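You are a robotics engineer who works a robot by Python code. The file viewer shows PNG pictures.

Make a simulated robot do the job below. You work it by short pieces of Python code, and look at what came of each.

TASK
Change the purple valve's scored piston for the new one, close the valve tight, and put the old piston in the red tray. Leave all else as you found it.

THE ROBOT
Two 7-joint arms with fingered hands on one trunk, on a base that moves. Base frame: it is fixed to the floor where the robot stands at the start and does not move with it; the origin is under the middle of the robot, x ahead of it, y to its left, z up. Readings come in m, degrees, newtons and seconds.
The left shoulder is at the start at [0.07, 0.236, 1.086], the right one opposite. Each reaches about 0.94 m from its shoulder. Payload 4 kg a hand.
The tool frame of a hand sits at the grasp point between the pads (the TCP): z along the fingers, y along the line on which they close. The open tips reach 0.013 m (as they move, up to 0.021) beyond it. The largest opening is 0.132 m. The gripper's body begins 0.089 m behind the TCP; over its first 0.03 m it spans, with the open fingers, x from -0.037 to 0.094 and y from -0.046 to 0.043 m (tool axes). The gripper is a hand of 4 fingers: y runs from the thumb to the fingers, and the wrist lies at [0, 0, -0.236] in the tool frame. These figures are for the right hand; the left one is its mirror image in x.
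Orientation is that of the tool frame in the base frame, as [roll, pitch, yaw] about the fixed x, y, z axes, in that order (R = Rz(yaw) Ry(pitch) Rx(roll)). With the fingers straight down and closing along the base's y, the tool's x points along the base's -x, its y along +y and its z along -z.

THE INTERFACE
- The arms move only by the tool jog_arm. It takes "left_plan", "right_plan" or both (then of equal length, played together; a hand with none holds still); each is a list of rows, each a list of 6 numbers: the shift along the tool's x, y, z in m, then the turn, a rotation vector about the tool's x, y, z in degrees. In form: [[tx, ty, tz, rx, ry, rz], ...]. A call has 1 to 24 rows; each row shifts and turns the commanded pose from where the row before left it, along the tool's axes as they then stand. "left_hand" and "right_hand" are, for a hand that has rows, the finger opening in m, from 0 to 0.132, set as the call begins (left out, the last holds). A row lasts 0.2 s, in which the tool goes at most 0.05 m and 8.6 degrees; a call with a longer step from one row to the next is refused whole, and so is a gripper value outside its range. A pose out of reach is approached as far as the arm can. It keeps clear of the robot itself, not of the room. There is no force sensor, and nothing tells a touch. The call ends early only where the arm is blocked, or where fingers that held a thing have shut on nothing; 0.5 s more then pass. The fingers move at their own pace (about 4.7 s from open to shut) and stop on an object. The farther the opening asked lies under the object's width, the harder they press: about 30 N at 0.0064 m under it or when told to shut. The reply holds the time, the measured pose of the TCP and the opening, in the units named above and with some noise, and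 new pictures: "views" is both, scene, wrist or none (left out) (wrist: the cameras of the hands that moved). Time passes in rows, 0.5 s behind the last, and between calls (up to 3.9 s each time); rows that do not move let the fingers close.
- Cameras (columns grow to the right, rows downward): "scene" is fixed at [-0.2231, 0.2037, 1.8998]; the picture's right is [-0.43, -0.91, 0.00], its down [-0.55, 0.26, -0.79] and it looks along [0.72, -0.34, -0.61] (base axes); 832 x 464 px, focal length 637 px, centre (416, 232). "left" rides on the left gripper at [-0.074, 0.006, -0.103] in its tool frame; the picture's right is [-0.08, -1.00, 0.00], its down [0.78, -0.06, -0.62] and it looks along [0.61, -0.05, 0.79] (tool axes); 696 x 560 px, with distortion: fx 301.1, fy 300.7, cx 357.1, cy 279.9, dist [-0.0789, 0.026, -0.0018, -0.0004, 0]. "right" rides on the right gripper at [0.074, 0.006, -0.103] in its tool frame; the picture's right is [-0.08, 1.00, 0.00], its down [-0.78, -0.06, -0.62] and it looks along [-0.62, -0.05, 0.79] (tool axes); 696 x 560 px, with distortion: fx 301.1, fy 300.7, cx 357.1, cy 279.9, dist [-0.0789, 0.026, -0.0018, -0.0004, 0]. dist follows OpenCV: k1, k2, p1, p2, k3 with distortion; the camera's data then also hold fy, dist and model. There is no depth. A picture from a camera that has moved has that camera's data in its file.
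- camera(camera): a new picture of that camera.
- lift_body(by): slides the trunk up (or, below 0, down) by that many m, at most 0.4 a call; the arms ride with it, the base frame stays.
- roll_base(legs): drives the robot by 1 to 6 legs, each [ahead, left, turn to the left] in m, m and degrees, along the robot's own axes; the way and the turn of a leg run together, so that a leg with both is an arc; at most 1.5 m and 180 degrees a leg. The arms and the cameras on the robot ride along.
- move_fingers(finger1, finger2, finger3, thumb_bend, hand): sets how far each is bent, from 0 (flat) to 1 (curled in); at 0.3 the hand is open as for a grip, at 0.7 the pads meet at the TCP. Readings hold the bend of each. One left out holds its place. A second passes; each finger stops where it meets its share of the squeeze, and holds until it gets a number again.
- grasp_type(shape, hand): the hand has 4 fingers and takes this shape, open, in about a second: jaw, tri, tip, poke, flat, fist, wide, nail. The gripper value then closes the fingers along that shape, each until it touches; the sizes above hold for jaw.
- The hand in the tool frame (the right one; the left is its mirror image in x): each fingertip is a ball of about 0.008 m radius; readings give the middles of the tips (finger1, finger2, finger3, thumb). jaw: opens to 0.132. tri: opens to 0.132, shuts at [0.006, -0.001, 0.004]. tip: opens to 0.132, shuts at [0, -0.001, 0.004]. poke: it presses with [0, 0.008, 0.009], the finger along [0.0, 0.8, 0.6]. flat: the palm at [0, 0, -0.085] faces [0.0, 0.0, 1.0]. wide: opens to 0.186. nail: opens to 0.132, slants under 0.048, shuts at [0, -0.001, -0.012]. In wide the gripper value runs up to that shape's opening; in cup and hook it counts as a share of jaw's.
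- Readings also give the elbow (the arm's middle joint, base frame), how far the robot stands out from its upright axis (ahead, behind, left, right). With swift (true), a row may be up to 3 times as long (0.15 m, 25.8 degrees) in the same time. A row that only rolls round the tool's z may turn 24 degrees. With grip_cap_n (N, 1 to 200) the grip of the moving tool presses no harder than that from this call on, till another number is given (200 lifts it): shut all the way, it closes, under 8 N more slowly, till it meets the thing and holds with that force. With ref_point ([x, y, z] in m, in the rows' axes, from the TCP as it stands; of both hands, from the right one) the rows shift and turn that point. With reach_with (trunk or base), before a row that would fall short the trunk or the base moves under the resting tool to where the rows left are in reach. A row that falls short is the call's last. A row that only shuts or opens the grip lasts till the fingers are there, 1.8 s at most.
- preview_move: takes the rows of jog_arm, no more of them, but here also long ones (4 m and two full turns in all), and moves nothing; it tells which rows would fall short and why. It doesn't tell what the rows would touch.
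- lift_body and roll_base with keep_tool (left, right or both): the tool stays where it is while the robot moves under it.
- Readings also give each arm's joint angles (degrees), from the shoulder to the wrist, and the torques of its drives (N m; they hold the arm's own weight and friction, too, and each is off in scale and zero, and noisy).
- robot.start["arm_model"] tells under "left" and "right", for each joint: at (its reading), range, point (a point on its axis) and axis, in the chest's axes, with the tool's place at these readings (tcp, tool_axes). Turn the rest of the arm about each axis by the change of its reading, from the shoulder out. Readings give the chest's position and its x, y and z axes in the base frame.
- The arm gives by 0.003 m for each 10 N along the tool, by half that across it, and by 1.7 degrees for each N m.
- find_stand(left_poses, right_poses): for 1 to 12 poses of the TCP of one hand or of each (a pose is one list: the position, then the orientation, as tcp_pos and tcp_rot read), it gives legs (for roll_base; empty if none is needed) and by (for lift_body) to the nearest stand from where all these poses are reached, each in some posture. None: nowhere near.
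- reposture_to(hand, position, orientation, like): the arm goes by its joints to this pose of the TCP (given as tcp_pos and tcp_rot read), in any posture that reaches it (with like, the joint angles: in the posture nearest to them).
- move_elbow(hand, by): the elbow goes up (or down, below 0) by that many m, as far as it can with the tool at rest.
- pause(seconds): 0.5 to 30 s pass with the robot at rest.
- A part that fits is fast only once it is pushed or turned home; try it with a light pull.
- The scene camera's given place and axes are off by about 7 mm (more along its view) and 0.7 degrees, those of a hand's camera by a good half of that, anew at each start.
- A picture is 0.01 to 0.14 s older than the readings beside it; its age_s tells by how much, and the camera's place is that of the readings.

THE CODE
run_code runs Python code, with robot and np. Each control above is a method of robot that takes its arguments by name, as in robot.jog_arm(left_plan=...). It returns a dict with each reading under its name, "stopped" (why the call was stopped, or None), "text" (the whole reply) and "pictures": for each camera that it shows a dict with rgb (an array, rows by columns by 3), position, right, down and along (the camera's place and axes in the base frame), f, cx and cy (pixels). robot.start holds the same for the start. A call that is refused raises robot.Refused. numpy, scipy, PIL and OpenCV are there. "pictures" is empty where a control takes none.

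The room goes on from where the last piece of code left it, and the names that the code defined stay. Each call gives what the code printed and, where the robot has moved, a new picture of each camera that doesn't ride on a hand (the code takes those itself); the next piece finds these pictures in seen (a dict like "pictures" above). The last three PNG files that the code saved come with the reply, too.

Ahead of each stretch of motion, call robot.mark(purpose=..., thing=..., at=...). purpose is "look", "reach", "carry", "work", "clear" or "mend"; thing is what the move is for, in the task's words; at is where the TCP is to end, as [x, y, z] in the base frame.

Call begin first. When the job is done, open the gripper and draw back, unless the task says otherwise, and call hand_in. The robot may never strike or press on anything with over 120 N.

Request:
begin()

```text
The code runs in /workdir/runs/start0.
t: 0.0
left_tcp_pos: [0.5601, -0.0198, 1.0802]
left_tcp_rot: [180.0, -0.1, -179.9]
left_width: 0.1319
left_shape: jaw
left_bend: [0.3, 0.3, 0.3, 0.3]
left_fingertips: [[-0.0231, 0.0741, 0.005], [0.0002, 0.0742, 0.0046], [0.0224, 0.0741, 0.0043], [-0.0005, -0.0756, 0.0038]]
left_joint angles: [140.6, -12.2, -131.0, 57.5, -82.3, 67.9, -125.4]
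left_joint torques: [20.25, 9.08, 2.04, -4.76, -0.29, -0.09, 0.06]
left_elbow: [0.2958, 0.1392, 1.3323]
right_tcp_pos: [0.3631, -0.521, 1.0947]
right_tcp_rot: [179.8, -0.1, 179.9]
right_width: 0.1317
right_shape: jaw
right_bend: [0.3, 0.3, 0.3, 0.3]
right_fingertips: [[0.023, 0.0734, 0.0053], [0.0002, 0.0739, 0.0049], [-0.0241, 0.0741, 0.0047], [-0.0002, -0.0748, 0.0046]]
right_joint angles: [6.0, 145.0, -5.7, 97.7, -83.8, 54.4, 4.8]
right_joint torques: [7.84, 12.35, 4.7, -4.91, 0.08, 0.11, -0.04]
right_elbow: [0.0697, -0.4366, 1.3703]
trunk travel left (down, up): [-0.565, 0.375]
robot x, y, heading: [-0.0047, -0.0001, -0.1]
stands out: [0.66, 0.288, 0.302, 0.609]
chest position: [0.0041, -0.0032, 1.0859]
chest axes: [[1.0, 0.0, -0.0028], [0.0, 1.0, 0.0019], [0.0028, -0.0019, 1.0]]
at 0 s; pictures: scene
```

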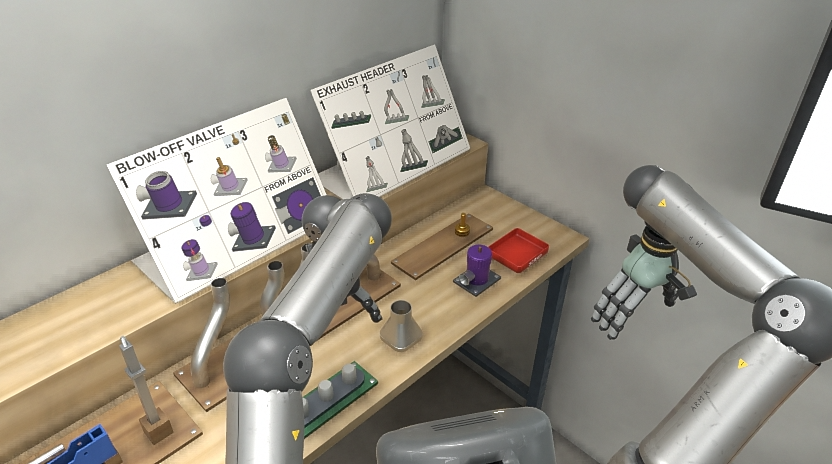

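```python
import numpy as np, cv2
from PIL import Image
print(robot.start.keys())
print(robot.start['arm_model'])
P={}
for c in ['scene','left','right']:
    r=robot.camera(camera=c)
    P[c]=r['pictures'][c]
    print(c,{k:v for k,v in P[c].items() if k!='rgb'})
im=Image.fromarray(P['scene']['rgb'])
im.crop((95,85,335,315)).resize((1200,1150),Image.LANCZOS).save('a.png')
Image.fromarray(P['left']['rgb']).save('l.png')
Image.fromarray(P['right']['rgb']).save('r.png')
```

```text
dict_keys(['stopped', 'text', 't', 'left_tcp_pos', 'left_tcp_rot', 'left_width', 'left_shape', 'left_bend', 'left_fingertips', 'left_joint angles', 'left_joint torques', 'left_elbow', 'right_tcp_pos', 'right_tcp_rot', 'right_width', 'right_shape', 'right_bend', 'right_fingertips', 'right_joint angles', 'right_joint torques', 'right_elbow', 'trunk travel left (down, up)', 'robot x, y, heading', 'stands out', 'chest position', 'chest axes', 'pictures', 'arm_model'])
{'left': {'at': [140.6, -12.18, -131.03, 57.52, -82.31, 67.93, -125.45], 'range': [[-66.0, 170.0], [-23.0, 147.0], [-147.0, 147.0], [2.0, 144.0], [-84.0, 84.0], [-115.0, 115.0], [-172.0, 172.0]], 'point': [[0.067, 0.1643, 0.0001], [0.067, 0.2376, 0.0], [0.1314, 0.2158, 0.0789], [0.2946, 0.1416, 0.2463], [0.4935, -0.0575, 0.2625], [0.5528, -0.0154, 0.2331], [0.553, -0.0155, 0.1781]], 'axis': [[0.0, -1.0, 0.0019], [-0.7745, 0.0012, 0.6325], [-0.6183, 0.2095, -0.7575], [0.6719, 0.6409, -0.3712], [-0.3026, -0.2199, -0.9274], [-0.5801, 0.8146, -0.0039], [-0.0037, 0.0021, 1.0]], 'slides': [False, False, False, False, False, False, False], 'tcp': [0.5537, -0.0159, -0.0032], 'tool_axes': [[-1.0, -0.0001, -0.0037], [-0.0001, 1.0, -0.0021], [0.0037, -0.0021, -1.0]]}, 'right': {'at': [6.02, 145.0, -5.68, 97.67, -83.79, 54.4, 4.82], 'range': [[-66.0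, 170.0], [-23.0, 147.0], [-147.0, 147.0], [2.0, 144.0], [-84.0, 84.0], [-115.0, 115.0], [-172.0, 172.0]], 'point': [[0.067, -0.1602, 0.0008], [0.067, -0.2334, 0.0009], [0.0578, -0.293, 0.0859], [0.0676, -0.4346, 0.2858], [0.3487, -0.4539, 0.295], [0.3543, -0.5176, 0.2495], [0.3545, -0.5177, 0.1945]], 'axis': [[0.0, -1.0, 0.0019], [-0.9942, -0.0002, -0.1077], [-0.0882, -0.5719, 0.8155], [0.0369, 0.8163, 0.5765], [0.0454, -0.5776, 0.815], [0.9964, 0.0844, 0.0042], [0.0045, -0.0029, -1.0]], 'slides': [False, False, False, False, False, False, False], 'tcp': [0.3554, -0.5183, 0.0132], 'tool_axes': [[-1.0, -0.0003, -0.0045], [-0.0003, 1.0, -0.0029], [0.0045, -0.0029, -1.0]]}}
scene {'position': array([-0.2231,  0.2037,  1.8998]), 'right': array([-0.4254, -0.905 ,  0.    ]), 'down': array([-0.5494,  0.2583, -0.7947]), 'along': array([ 0.7192, -0.3381, -0.6071]), 'f': 637.4, 'cx': 416.0, 'cy': 232.0, 'age_s': 0.103}
left {'position': array([ 0.6346, -0.0145,  1.1824]), 'right': array([ 0.0786, -0.9969, -0.0024]), 'down': array([-0.7833, -0.0632,  0.6184]), 'along': array([-0.6167, -0.0468, -0.7858]), 'f': 301.1, 'cx': 357.1, 'cy': 279.9, 'fy': 300.7, 'dist': array([-0.0789,  0.026 , -0.0018, -0.0004,  0.    ]), 'model': 'radial', 'age_s': 0.015}
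right {'position': array([ 0.2868, -0.5178,  1.1985]), 'right': array([7.780e-02, 9.969e-01, 3.000e-04]), 'down': array([ 0.7856, -0.0615,  0.6157]), 'along': array([ 0.6138, -0.0477, -0.788 ]), 'f': 301.1, 'cx': 357.1, 'cy': 279.9, 'fy': 300.7, 'dist': array([-0.0789,  0.026 , -0.0018, -0.0004,  0.    ]), 'model': 'radial', 'age_s': 0.046}
at 0 s; pictures: a.png, l.png, r.png
```

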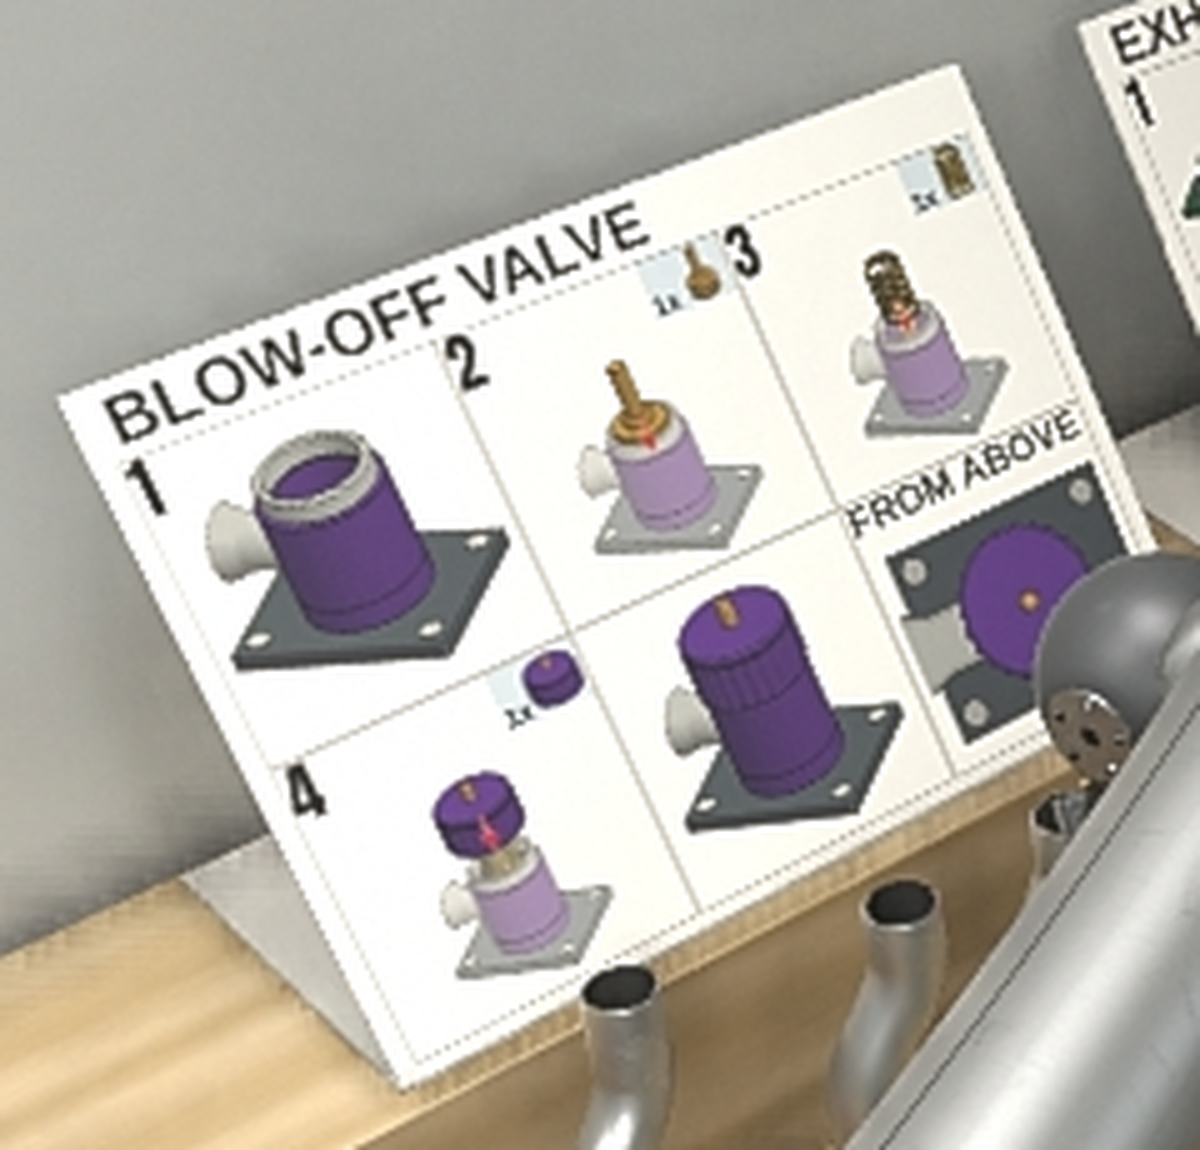

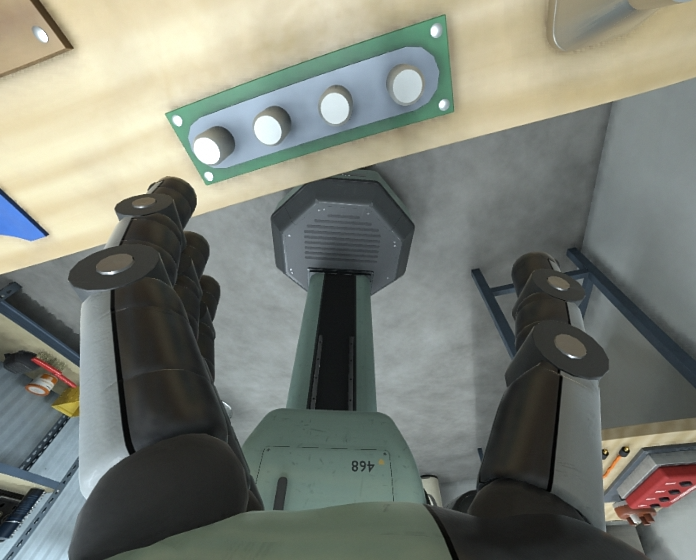

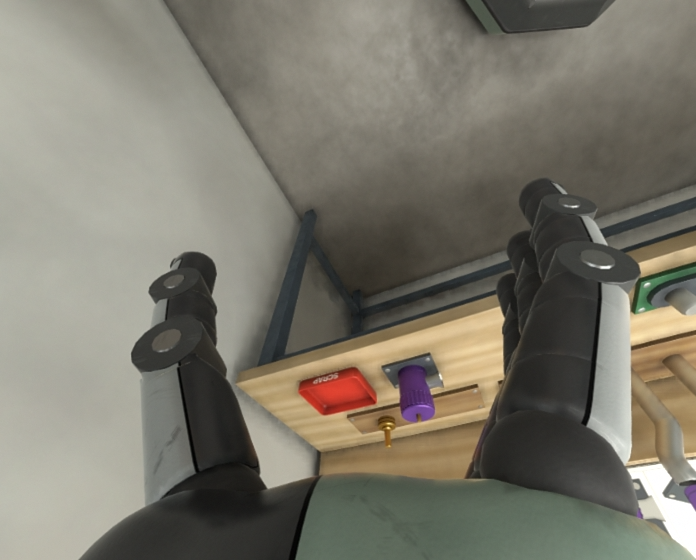

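```python
def crop(p,box,s,name,rot=False):
    im=Image.fromarray(p['rgb'] if isinstance(p,dict) else p).crop(box)
    im=im.resize((im.width*s,im.height*s),Image.BICUBIC)
    if rot: im=im.rotate(180)
    im.save(name)
def avg(cam,n=6):
    ps=[robot.camera(camera=cam)['pictures'][cam] for _ in range(n)]
    p=dict(ps[-1]); p['rgb']=np.mean([q['rgb'].astype(float) for q in ps],0).round().astype(np.uint8)
    for k in ['position','right','down','along']:
        p[k]=np.mean([q[k] for q in ps],0)
    return p
S0=avg('scene');R0=avg('right')
crop(S0,(380,180,600,320),6,'a.png')
crop(R0,(280,330,500,470),6,'b.png')
crop(S0,(190,110,320,220),9,'c.png')
```

```text
at 0 s; pictures: a.png, b.png, c.png
```

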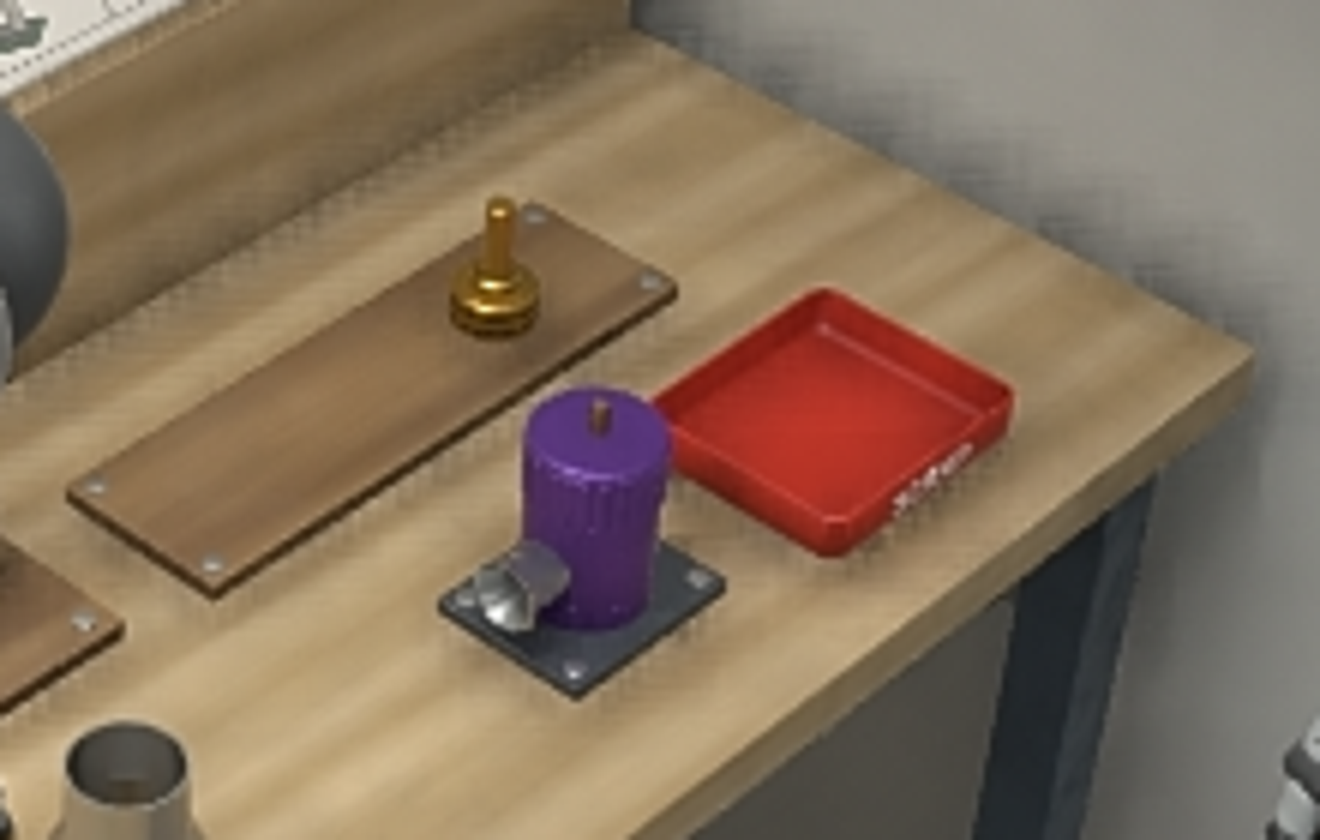

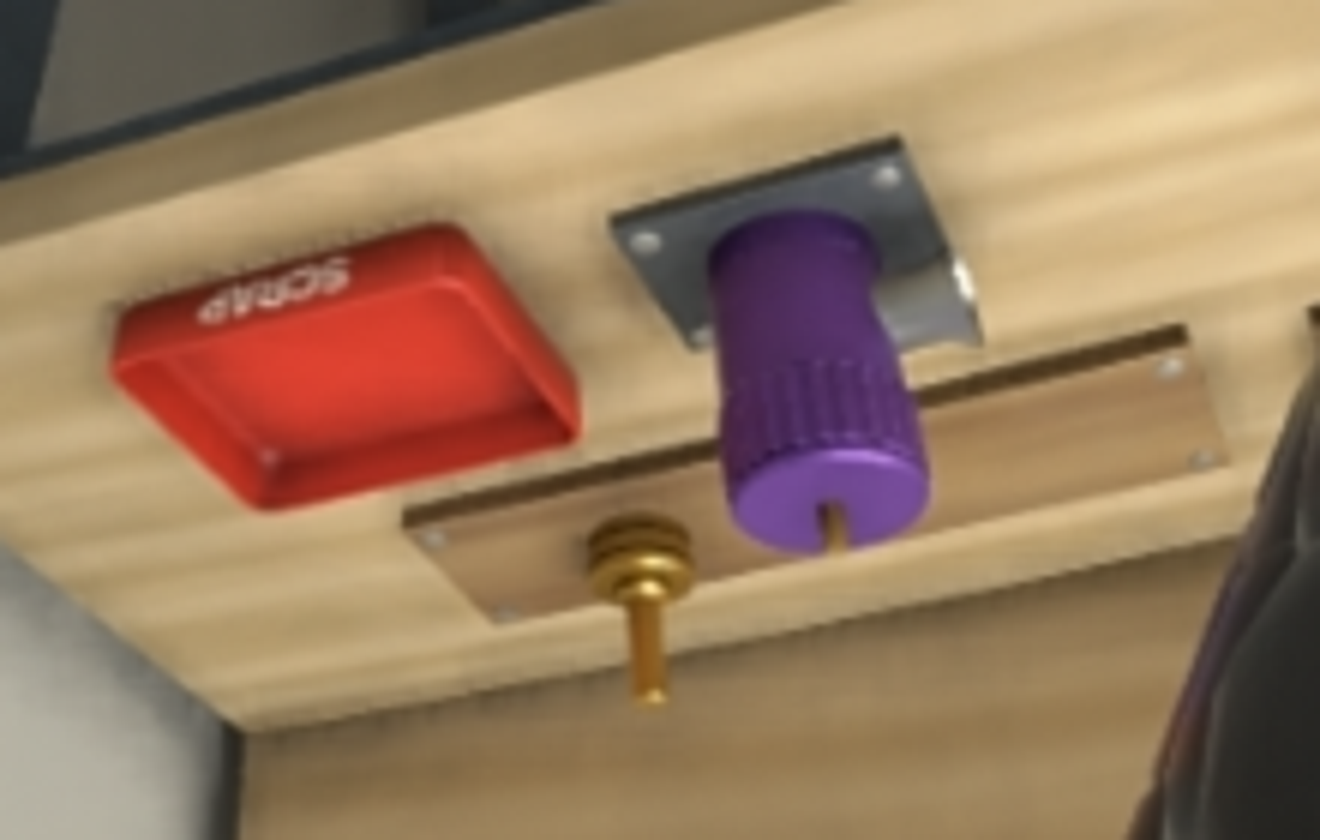

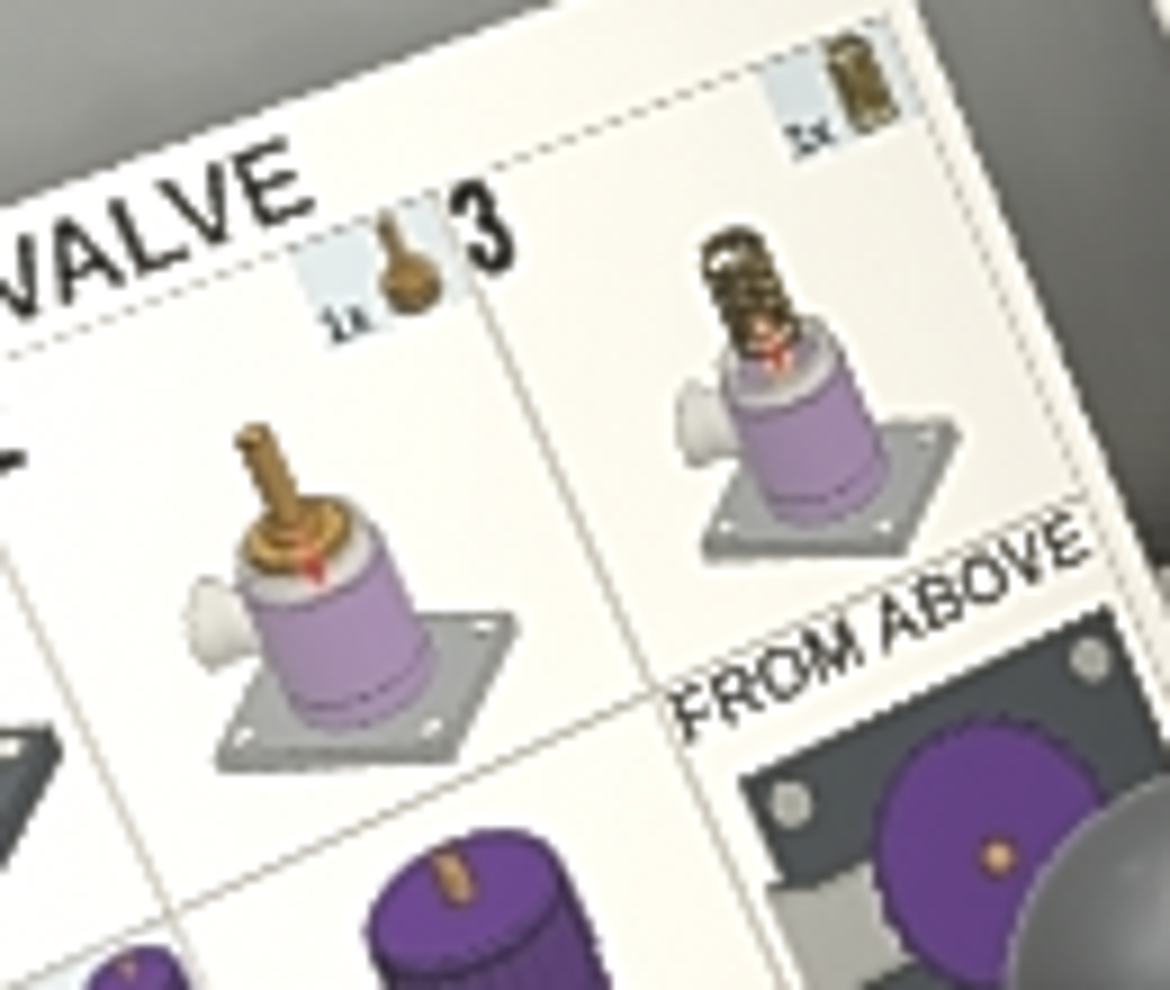

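```python
from scipy.spatial.transform import Rotation as Rot
from scipy.optimize import least_squares
np.set_printoptions(precision=4,suppress=True,linewidth=150)
def ray(p,u,v):
    if 'dist' in p:
        K=np.array([[p['f'],0,p['cx']],[0,p['fy'],p['cy']],[0,0,1]])
        x,y=cv2.undistortPointsIter(np.array([[[u,v]]],float),K,np.array(p['dist'],float),None,None,(3,50,1e-9))[0,0] if hasattr(cv2,'undistortPointsIter') else cv2.undistortPoints(np.array([[[u,v]]],float),K,np.array(p['dist'],float))[0,0]
    else:
        x,y=(u-p['cx'])/p['f'],(v-p['cy'])/p['f']
    d=x*np.array(p['right'])+y*np.array(p['down'])+np.array(p['along'])
    return np.array(p['position']),d/np.linalg.norm(d)
def proj(p,X):
    X=np.atleast_2d(X)-p['position']
    z=X@p['along'];x=X@p['right']/z;y=X@p['down']/z
    if 'dist' in p:
        k1,k2,p1,p2,k3=p['dist'];r2=x*x+y*y;f=1+k1*r2+k2*r2**2+k3*r2**3
        x,y=x*f+2*p1*x*y+p2*(r2+2*x*x),y*f+p1*(r2+2*y*y)+2*p2*x*y
    return np.stack([p['cx']+p['f']*x,p['cy']+p.get('fy',p['f'])*y],1)
def tri(rs):
    A=np.zeros((3,3));b=np.zeros(3)
    for o,d in rs:
        M=np.eye(3)-np.outer(d,d);A+=M;b+=M@o
    X=np.linalg.solve(A,b)
    return X,[round(float(np.linalg.norm(np.cross(X-o,d))),4) for o,d in rs]
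def onz(p,u,v,z):
    o,d=ray(p,u,v);return o+d*(z-o[2])/d[2]
pts={'nip_top':((600,404),(838,550)),'cap_top':((599,432),(830,503)),'pis_top':((502,205),(652,697)),
'ps_nr':((700,578),(645,241)),'ps_nl':((573,670),(886,176)),'b_nr':((650,282),(434,539)),'b_fr':((535,215),(505,612)),'b_nl':((211,565),(1170,367)),'b_fl':((95,487),(1203,459)),
'tray_fr_in':((824,328),(270,458)),'tray_nl_top':((835,520),(450,283)),'back':((632,30),(245,733))}
obs0={}
for k,(a,b) in pts.items():
    ua=(380+a[0]/6,180+a[1]/6);ub=(280+b[0]/6-.5,330+b[1]/6-.5)
    obs0[k]=(ua,ub)
    print(k,*tri([ray(S0,*ua),ray(R0,*ub)]))
```

```text
nip_top [ 0.7969 -0.4475  0.9437] [0.0059, 0.0059]
cap_top [ 0.7967 -0.4478  0.9293] [0.0059, 0.0059]
pis_top [ 0.9711 -0.5     0.9117] [0.0055, 0.0055]
ps_nr [ 0.7865 -0.4959  0.8412] [0.0058, 0.0058]
ps_nl [ 0.7601 -0.4195  0.8405] [0.0054, 0.0054]
b_nr [ 0.968  -0.5796  0.8476] [0.0071, 0.0071]
b_fr [ 1.0356 -0.5564  0.8474] [0.0062, 0.0062]
b_nl [ 0.8752 -0.3107  0.8461] [0.005, 0.005]
b_fl [ 0.941  -0.2867  0.847 ] [0.0048, 0.0048]
tray_fr_in [ 0.9073 -0.6356  0.8446] [0.007, 0.007]
tray_nl_top [ 0.7815 -0.5586  0.8558] [0.0071, 0.0071]
back [ 1.1615 -0.6845  0.8423] [0.0078, 0.0078]
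at 0 s; pictures: none, as the robot has not moved
```

```python
AM=robot.start['arm_model']
def fk(q,side='right',full=False):
    m=AM[side];R=np.eye(3);t=np.zeros(3);ps=[];ax=[]
    for i in range(7):
        a=np.array(m['axis'][i]);a=a/np.linalg.norm(a);p=np.array(m['point'][i])
        ps.append(R@p+t);ax.append(R@a)
        Ri=Rot.from_rotvec(a*np.radians(q[i]-m['at'][i])).as_matrix()
        t=R@(p-Ri@p)+t;R=R@Ri
    T=R@np.array(m['tcp'])+t;A=R@np.array(m['tool_axes']).T
    return (T,A,np.array(ps),np.array(ax)) if full else (T,A)
def Rdown(yaw): # yaw 0: tool x along -x
    return Rot.from_euler('z',yaw,degrees=True).as_matrix()@np.diag([-1.,1,-1])
def ik(p,Rm,q0,side='right',w=0.002):
    rg=np.array(AM[side]['range']);mid=rg.mean(1);h=(rg[:,1]-rg[:,0])/2
    def f(q):
        T,A=fk(q,side)
        return np.r_[(T-p)*10,Rot.from_matrix(A@Rm.T).as_rotvec()*3,w*10*((q-mid)/h)[:6]**3]
    s=least_squares(f,np.clip(q0,rg[:,0]+.1,rg[:,1]-.1),bounds=(rg[:,0],rg[:,1]))
    return s.x,np.linalg.norm(s.fun[:6])
q0=np.array(robot.start['right_joint angles'])
for lift in [0,0.1,0.2,0.3]:
  for (x,y) in [(0.45,-0.25),(0.5,-0.35),(0.6,-0.3),(0.66,-0.42)]:
    q,e=ik(np.array([x,y,0.92-1.086-lift]),Rdown(0),q0)
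    print(lift,x,y,q.round(0),round(e,4),fk(q,full=True)[2][3].round(2))
th=np.arctan2(0.968-0.8752,0.5796-0.3107);print(np.degrees(th))
nv=np.array([np.cos(th),np.sin(th),0]);ev=np.array([-np.sin(th),np.cos(th),0])
for nm,uv,z in [('corner',(588.8,238.3),.835),('edge',(400,387),.835),('wallfloor',(580,453),0),('collector',(402,335),.84)]:
    X=onz(S0,*uv,z);print(nm,X,X@nv,X@ev)
for uv in [(165,0),(298,213)]:
    X=onz(R0,*uv,0);print(X,X@nv,X@ev)
print(robot.find_stand(right_poses=[[0.797,-0.448,0.91,180,0,180],[0.797,-0.448,1.02,180,0,180],[0.971,-0.5,0.89,180,0,180],[0.971,-0.5,1.0,180,0,180],[0.84,-0.6,0.89,180,0,180],[0.92,-0.35,0.86,180,0,180]])['text'])
```

```text
0 0.45 -0.25 [-33. 140.  41. 121. -64.  32.  70.] 0.0002 [ 0.24 -0.44  0.22]
0 0.5 -0.35 [-31. 138.  29. 106. -64.  34.  50.] 0.0002 [ 0.23 -0.45  0.22]
0 0.6 -0.3 [-55. 147.  53.  79. -80.  32.  39.] 0.0015 [ 0.33 -0.4   0.16]
0 0.66 -0.42 [-62. 147.  50.  52. -84.  32.  13.] 0.1792 [ 0.34 -0.4   0.13]
0.1 0.45 -0.25 [-46. 139.  40. 122. -59.  18.  72.] 0.0002 [ 0.28 -0.45  0.17]
0.1 0.5 -0.35 [-44. 135.  29. 108. -58.  22.  53.] 0.0002 [ 0.26 -0.47  0.17]
0.1 0.6 -0.3 [-60. 147.  44.  84. -64.  28.  47.] 0.0006 [ 0.34 -0.4   0.13]
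0.1 0.66 -0.42 [-66. 147.  39.  59. -66.  36.  25.] 0.1113 [ 0.35 -0.41  0.1 ]
0.2 0.45 -0.25 [-60. 141.  37. 118. -51.   6.  71.] 0.0003 [ 0.32 -0.44  0.12]
0.2 0.5 -0.35 [-57. 136.  28. 105. -49.  13.  53.] 0.0003 [ 0.3  -0.46  0.12]
0.2 0.6 -0.3 [-66. 147.  36.  87. -49.  21.  53.] 0.1501 [ 0.35 -0.41  0.1 ]
0.2 0.66 -0.42 [-66. 147.  23.  71. -39.  33.  43.] 0.3271 [ 0.35 -0.41  0.1 ]
0.3 0.45 -0.25 [-66. 147.  24. 115. -32.  -0.  69.] 0.263 [ 0.35 -0.41  0.1 ]
0.3 0.5 -0.35 [-66. 147.  14. 100. -26.  11.  60.] 0.0939 [ 0.35 -0.42  0.09]
0.3 0.6 -0.3 [-66. 147.  23.  94. -29.  14.  59.] 0.6801 [ 0.35 -0.41  0.1 ]
0.3 0.66 -0.42 [-66. 147.  12.  81. -21.  23.  53.] 0.8444 [ 0.35 -0.42  0.09]
19.04005128942897
corner [ 0.8131 -0.8021  0.835 ] 0.5069497954469983 -1.023499619092125
edge [ 0.5702 -0.1323  0.835 ] 0.49583434029455 -0.31109925864381666
wallfloor [ 0.6793 -0.8325  0.    ] 0.3705781667866006 -1.0085258300915063
collector [ 0.6987 -0.1947  0.84  ] 0.5969906616657363 -0.4119750016407221
[ 0.1054 -1.0856  0.    ] -0.2544691668039861 -1.0605749010906629
[ 0.8341 -0.8165  0.    ] 0.5221112773882138 -1.043957773259636
legs: [[0.375, -0.15, 0.0]]
by: 0.0
at 0 s; pictures: scene
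```

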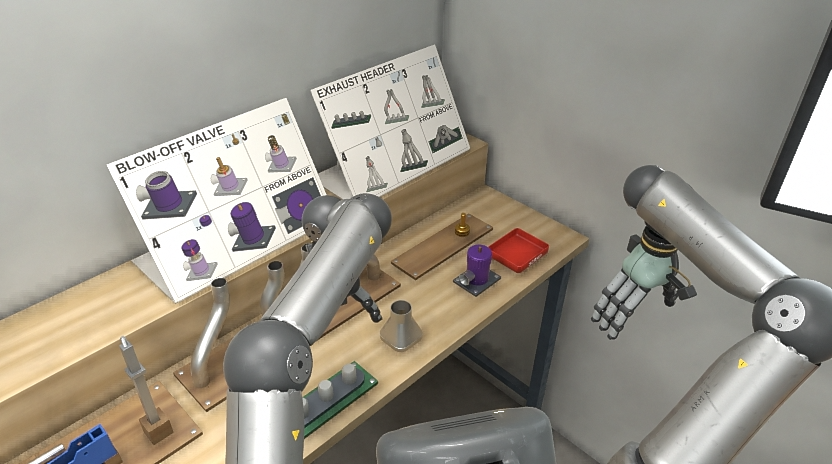

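```python
def onplane(p,u,v,n,c):
    o,d=ray(p,u,v);return o+d*(c-o@n)/(d@n)
def ne(X): return np.array([X@nv,X@ev,X[2]])
b=onz(S0,201,380,.845);print('pipe base',ne(b))
for uv in [(220,283),(275,265),(310,249)]:
    print('top',ne(onplane(S0,*uv,nv,b@nv)),ne(onplane(S0,*uv,nv,b@nv-.04)))
print('pipe4 base',ne(onz(S0,374,275,.845)))
print('riser',ne(onplane(S0,487,143,nv,.874)),'card',ne(onplane(S0,470,152,nv,.885)),ne(onplane(S0,437,45,ev,-.96)))
print('whiteboard',ne(onplane(S0,762,208,ev,-1.02)))
rg=np.array(AM['right']['range'])
T={'valve':(0.607,-0.683,.91),'valveH':(0.607,-0.683,1.03),'pis':(.755,-.79,.89),'pisH':(.755,-.79,.98),'tray':(.61,-.84,.9),'trayH':(.61,-.84,1.0),'board':(.755,-.62,.86),'boardH':(.755,-.62,.98)}
for (n,e,h,lift) in [(.22,-.42,19,.08),(.24,-.40,19,.1),(.24,-.36,10,.1),(.24,-.34,0,.1)]:
    print('stand',n,e,h,lift,n*nv+e*ev)
    Rh=Rot.from_euler('z',h,degrees=True).as_matrix();o=n*nv+e*ev+[0.009,0,1.086+lift]
    print('  left hand',ne(o+Rh@np.array([.555,-.016,0])))
    for k,v in T.items():
        X=v[0]*nv+v[1]*ev+[0,0,v[2]]
        q,er=ik(Rh.T@(X-o),Rh.T@Rdown(0),q0)
        print('  ',k,q.round(0),round(er,3),ne(o+Rh@fk(q,full=True)[2][3]).round(2))
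crop(S0,(150,200,450,464),4,'a.png')
```

```text
pipe base [ 0.7933 -0.02    0.845 ]
top [ 0.7933 -0.1101  1.0603] [ 0.7533 -0.0941  1.0961]
top [ 0.7933 -0.2344  1.033 ] [ 0.7533 -0.2131  1.07  ]
top [ 0.7933 -0.3243  1.0256] [ 0.7533 -0.2991  1.0629]
pipe4 base [ 0.7913 -0.4985  0.845 ]
riser [ 0.874  -1.0121  0.9855] card [ 0.885  -0.9518  0.9755] [ 1.0323 -0.96    1.2471]
whiteboard [ 0.1335 -1.02    1.1264]
stand 0.22 -0.42 19 0.08 [ 0.345  -0.3253  0.    ]
  left hand [ 0.7835 -0.4393  1.166 ]
   valve [-37. 133.  36. 137. -59.  16.  96.] 0.0 [ 0.47 -0.9   1.35]
   valveH [-18. 135.  38. 133. -64.  37.  94.] 0.0 [ 0.4  -0.89  1.41]
   pis [-48. 137.  29. 101. -57.  24.  67.] 0.0 [ 0.51 -0.88  1.33]
   pisH [-37. 139.  29. 100. -63.  34.  65.] 0.0 [ 0.48 -0.87  1.37]
   tray [-16. 123.   2. 126. -58.  17.  65.] 0.0 [ 0.38 -0.95  1.34]
   trayH [ -3. 130.   3. 125. -64.  32.  63.] 0.0 [ 0.34 -0.92  1.39]
   board [-66. 147.  56. 103. -65.  15.  86.] 0.003 [ 0.58 -0.82  1.28]
   boardH [-54. 147.  60. 102. -75.  27.  84.] 0.001 [ 0.55 -0.82  1.34]
stand 0.24 -0.4 19 0.1 [ 0.3574 -0.2998  0.    ]
  left hand [ 0.8035 -0.4193  1.186 ]
   valve [-35. 130.  30. 140. -58.  11.  94.] 0.0 [ 0.47 -0.89  1.36]
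   valveH [-15. 132.  32. 138. -64.  34.  92.] 0.0 [ 0.4  -0.88  1.42]
   pis [-46. 133.  25. 104. -55.  21.  66.] 0.0 [ 0.51 -0.88  1.34]
   pisH [-35. 136.  25. 103. -62.  30.  64.] 0.0 [ 0.49 -0.87  1.38]
   tray [-11. 121.  -6. 127. -57.  13.  61.] 0.0 [ 0.38 -0.94  1.35]
   trayH [  2. 128.  -5. 127. -63.  29.  60.] 0.0 [ 0.34 -0.91  1.4 ]
   board [-61. 147.  45. 108. -56.  15.  89.] 0.0 [ 0.59 -0.81  1.32]
   boardH [-46. 147.  47. 109. -63.  28.  88.] 0.0 [ 0.55 -0.81  1.38]
stand 0.24 -0.36 10 0.1 [ 0.3443 -0.262   0.    ]
  left hand [ 0.7941 -0.4659  1.186 ]
   valve [-43. 135.  36. 131. -58.  14.  85.] 0.0 [ 0.43 -0.86  1.36]
   valveH [-25. 136.  38. 130. -64.  33.  83.] 0.0 [ 0.37 -0.85  1.42]
   pis [-56. 142.  34.  92. -56.  25.  59.] 0.0 [ 0.49 -0.84  1.33]
   pisH [-46. 144.  34.  92. -63.  33.  56.] 0.0 [ 0.47 -0.83  1.37]
   tray [-31. 125.  13. 117. -56.  17.  56.] 0.0 [ 0.36 -0.9   1.35]
   trayH [-17. 131.  11. 116. -63.  30.  54.] 0.0 [ 0.33 -0.87  1.4 ]
   board [-66. 147.  53. 104. -60.  14.  79.] 0.235 [ 0.53 -0.81  1.29]
   boardH [-66. 147.  74.  98. -84.  19.  73.] 0.042 [ 0.53 -0.81  1.31]
stand 0.24 -0.34 0 0.1 [ 0.3378 -0.2431  0.    ]
  left hand [ 0.7679 -0.5391  1.186 ]
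   valve [-52. 144.  46. 122. -59.  16.  78.] 0.0 [ 0.4  -0.84  1.35]
   valveH [-36. 144.  49. 120. -65.  34.  76.] 0.0 [ 0.36 -0.82  1.41]
   pis [-66. 147.  51.  84. -63.  22.  50.] 0.222 [ 0.45 -0.84  1.29]
   pisH [-66. 147.  66.  77. -83.  22.  42.] 0.134 [ 0.45 -0.83  1.3 ]
   tray [-47. 135.  29. 107. -56.  21.  52.] 0.0 [ 0.35 -0.87  1.34]
   trayH [-34. 138.  29. 106. -63.  32.  50.] 0.0 [ 0.33 -0.85  1.39]
   board [-66. 147.  56. 106. -55.  12.  72.] 0.778 [ 0.45 -0.84  1.3 ]
   boardH [-66. 147.  74. 101. -76.  18.  69.] 0.587 [ 0.45 -0.83  1.31]
at 0 s; pictures: a.png
```

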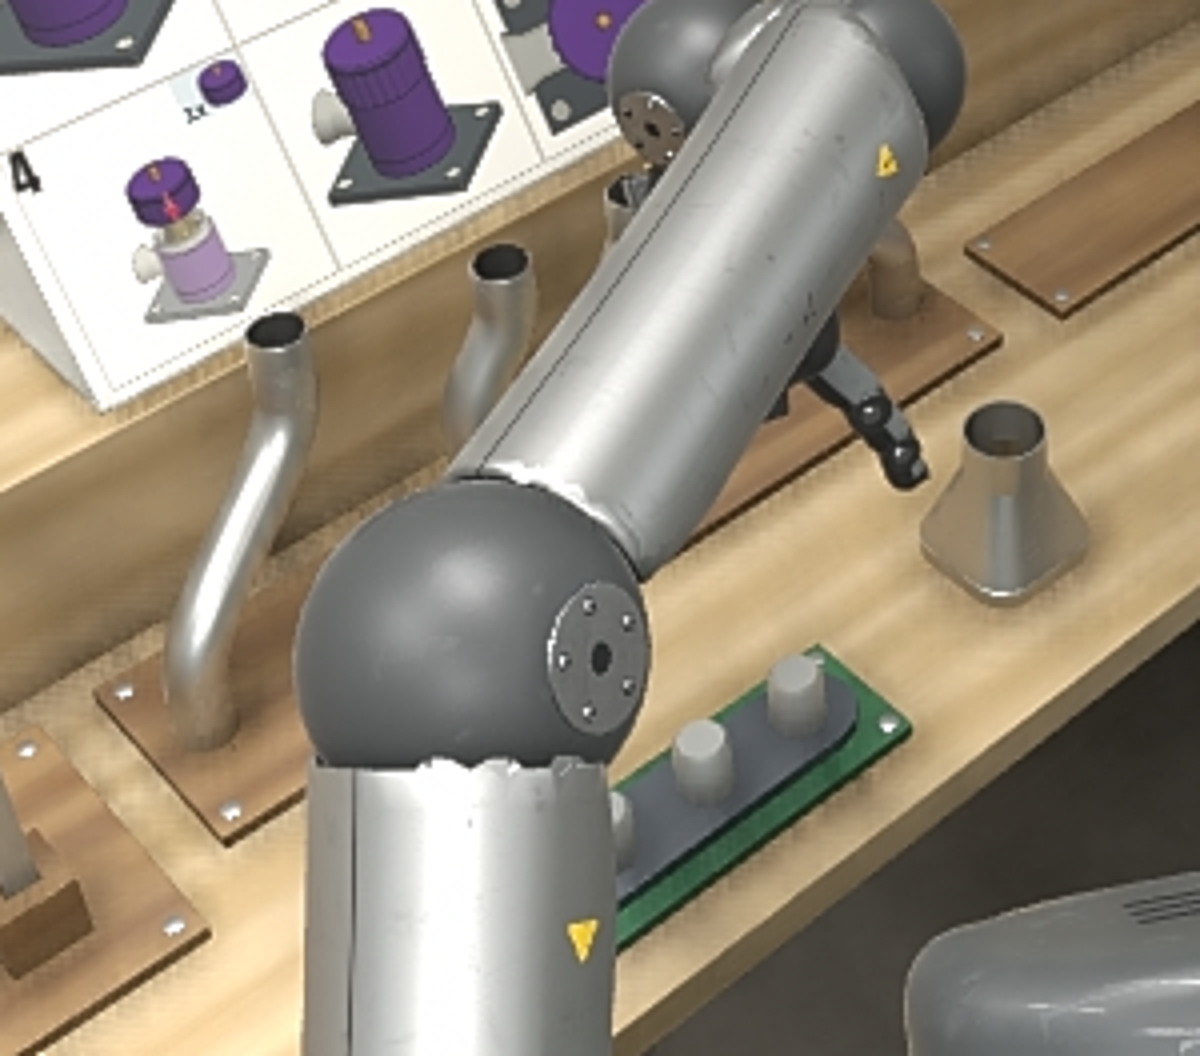

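```python
def rd(n=1,cam='right'):
    rs=[robot.camera(camera=cam) for _ in range(n)]
    return rs
r=rd()[0];print(r.keys())
def Rof(r,s='right'): return Rot.from_euler('xyz',r[s+'_tcp_rot'],degrees=True).as_matrix()
def yawof(R): return np.degrees(np.arctan2(-R[1,0],-R[0,0]))
def show(r):
    for k in ['stopped','t','right_tcp_pos','right_tcp_rot','right_width','right_bend','right_fingertips','right_joint angles','right_joint torques','right_elbow','chest position','robot x, y, heading']:
        print(k,r.get(k))
def rows_from(poses,p,R):
    rows=[]
    for (p2,R2) in poses:
        rows.append([float(x) for x in np.r_[R.T@(p2-p),Rot.from_matrix(R.T@R2).as_rotvec(degrees=True)]]);p,R=p2,R2
    return rows
def path(p0,y0,wps,v=0.03,w=8.0,blend=0.03,nmin=3):
    # waypoints (x,y,z,yaw), rounded corners, eased ends
    W=np.array([np.r_[p0,y0]]+[np.array(x,float) for x in wps]);pts=[W[0]]
    for i in range(1,len(W)-1):
        a,b,c=W[i-1],W[i],W[i+1]
        fa=min(.5,blend/max(np.linalg.norm((a-b)[:3]),1e-6));fc=min(.5,blend/max(np.linalg.norm((c-b)[:3]),1e-6))
        A=b+(a-b)*fa;C=b+(c-b)*fc
        for t in np.linspace(0,1,15): pts.append((1-t)**2*A+2*t*(1-t)*b+t*t*C)
    pts.append(W[-1]);pts=np.array(pts);d=np.diff(pts,axis=0)
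    s=np.r_[0,np.cumsum(np.maximum(np.linalg.norm(d[:,:3],axis=1)/v,abs(d[:,3])/w)+1e-9)]
    n=nmin
    while True:
        k=np.arange(n);prof=np.minimum(1,np.minimum(k+1,n-k)/2.5)
        if prof.sum()>=s[-1]:break
        n+=1
    ss=np.cumsum(prof)/prof.sum()*s[-1]
    return np.stack([np.interp(ss,s,pts[:,j]) for j in range(4)],1)
C={'p':np.array(robot.start['right_tcp_pos']),'R':Rof(robot.start),'yaw':0.0}
LOG=[]
def play(Q,**kw):
    r=None
    for i in range(0,len(Q),24):
        q=Q[i:i+24];poses=[(np.array(x[:3]),Rdown(x[3])) for x in q]
        r=robot.jog_arm(right_plan=rows_from(poses,C['p'],C['R']),**kw);LOG.append(r)
        if r['stopped']:
            print('STOPPED',r['text']);return r
        C.update(p=poses[-1][0],R=poses[-1][1],yaw=q[-1][3])
    return r
def go(wps,v=0.03,w=8.0,blend=0.03,nmin=3,**kw):
    Q=path(C['p'],C['yaw'],wps,v,w,blend,nmin);r=play(Q,**kw)
    print('rows',len(Q),'err',(np.array(r['right_tcp_pos'])-C['p'])*1000,Rot.from_matrix(Rof(r)@C['R'].T).as_rotvec(degrees=True).round(2))
    return r
def prev(wps):
    poses=[(np.array(x[:3]),Rdown(x[3])) for x in wps]
    print(robot.preview_move(right_plan=rows_from(poses,C['p'],C['R']))['text'])
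robot.mark(purpose='reach',thing="purple valve's cap",at=[0.797,-0.448,0.915])
r=robot.lift_body(by=0.1);show(r)
C['p']=np.array(r['right_tcp_pos']);C['R']=Rof(r)
prev([(0.37,-0.34,1.07,0)])
```

```text
dict_keys(['stopped', 'text', 'taken', 'pictures'])
stopped None
t 1.8
right_tcp_pos [0.3617, -0.5237, 1.1931]
right_tcp_rot [179.7, -0.1, 179.9]
right_width 0.1317
right_bend [0.3, 0.3, 0.3, 0.3]
right_fingertips [[0.023, 0.0734, 0.0053], [0.0002, 0.0739, 0.0049], [-0.0241, 0.0741, 0.0047], [-0.0002, -0.0748, 0.0046]]
right_joint angles [5.9, 145.0, -5.9, 97.6, -83.6, 54.5, 4.8]
right_joint torques [8.27, 12.87, 4.71, -5.17, -0.02, 0.18, -0.09]
right_elbow [0.0725, -0.4364, 1.4711]
chest position [0.0036, -0.0027, 1.1858]
robot x, y, heading [-0.0047, -0.0001, -0.1]
every row is in reach
right fingertips at the last pose, as now bent (base frame): [[0.345, -0.264, 1.066], [0.368, -0.264, 1.066], [0.391, -0.264, 1.066], [0.369, -0.413, 1.068]]
at 2 s; pictures: scene
```

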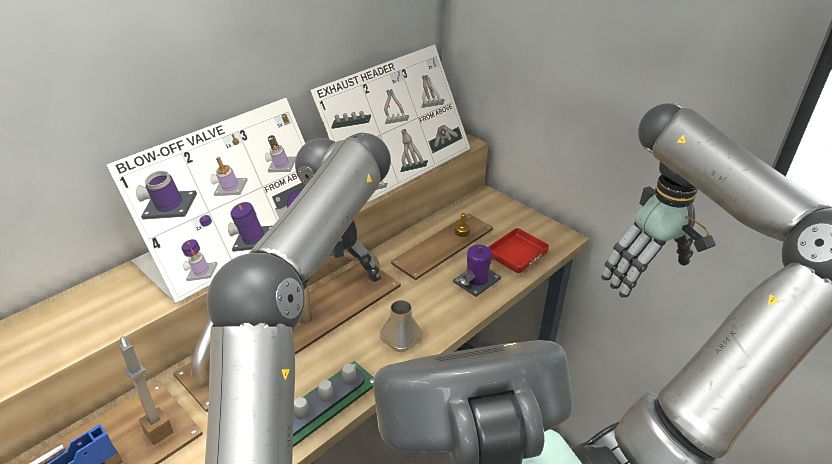

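```python
V=[R0,avg('right')]
r=go([(0.36,-0.33,1.06,0)],v=0.04);show(r)
V.append(avg('right'))
t=np.radians(16);Vm=np.array([[np.sin(t),-(1-np.cos(t))],[1-np.cos(t),np.sin(t)]])/t
al=np.linalg.solve(Vm,np.array([0.341+0.0047,-0.284]));print(al)
if not r['stopped']:
    r=robot.roll_base(legs=[[float(al[0]),float(al[1]),16]]);print(r['text'])
    V.append(avg('right'));L=[avg('left')]
    crop(V[-1],(0,0,696,560),2,'a.png');crop(L[-1],(0,0,696,560),2,'b.png')
```

```text
rows 8 err [-1.   1.6  1.3] [-0.2 -0.1 -0. ]
stopped None
t 4.6
right_tcp_pos [0.359, -0.3284, 1.0613]
right_tcp_rot [-179.8, 0.1, 180.0]
right_width 0.1317
right_bend [0.3, 0.3, 0.3, 0.3]
right_fingertips [[0.023, 0.0734, 0.0053], [0.0002, 0.0739, 0.0049], [-0.0241, 0.0741, 0.0047], [-0.0002, -0.0748, 0.0046]]
right_joint angles [-0.9, 133.2, 19.5, 135.3, -64.9, 39.7, 62.7]
right_joint torques [7.75, 9.64, 5.19, -4.29, 0.18, 0.17, -0.04]
right_elbow [0.1065, -0.4827, 1.4303]
chest position [0.0031, -0.0022, 1.1858]
robot x, y, heading [-0.0047, -0.0001, -0.1]
[ 0.3038 -0.3304]
t: 7.8
left_tcp_pos: [0.8914, -0.1513, 1.1787]
left_tcp_rot: [179.8, -0.2, -164.3]
left_width: 0.1319
left_shape: jaw
left_bend: [0.3, 0.3, 0.3, 0.3]
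left_fingertips: [[-0.0231, 0.0741, 0.005], [0.0002, 0.0742, 0.0046], [0.0224, 0.0741, 0.0043], [-0.0005, -0.0756, 0.0038]]
left_joint angles: [140.6, -12.5, -131.3, 57.3, -82.5, 68.2, -125.8]
left_joint torques: [20.91, 9.8, 1.89, -5.06, -0.4, -0.18, 0.08]
left_elbow: [0.5937, -0.0717, 1.4311]
right_tcp_pos: [0.781, -0.5049, 1.0608]
right_tcp_rot: [-179.9, 0.0, -164.3]
right_width: 0.1317
right_shape: jaw
right_bend: [0.3, 0.3, 0.3, 0.3]
right_fingertips: [[0.023, 0.0734, 0.0053], [0.0002, 0.0739, 0.0049], [-0.0241, 0.0741, 0.0047], [-0.0002, -0.0748, 0.0046]]
right_joint angles: [-0.9, 133.2, 19.4, 135.3, -65.0, 39.7, 62.6]
right_joint torques: [8.68, 9.18, 5.56, -3.75, 0.1, 0.17, -0.01]
right_elbow: [0.577, -0.7203, 1.4285]
trunk travel left (down, up): [-0.665, 0.275]
robot x, y, heading: [0.3487, -0.2855, 15.9]
stands out: [0.661, 0.288, 0.302, 0.567]
chest position: [0.3506, -0.287, 1.1854]
chest axes: [[0.9621, 0.2728, -0.0034], [-0.2728, 0.9621, 0.0023], [0.0039, -0.0013, 1.0]]
at 8 s; pictures: scene, a.png, b.png
```

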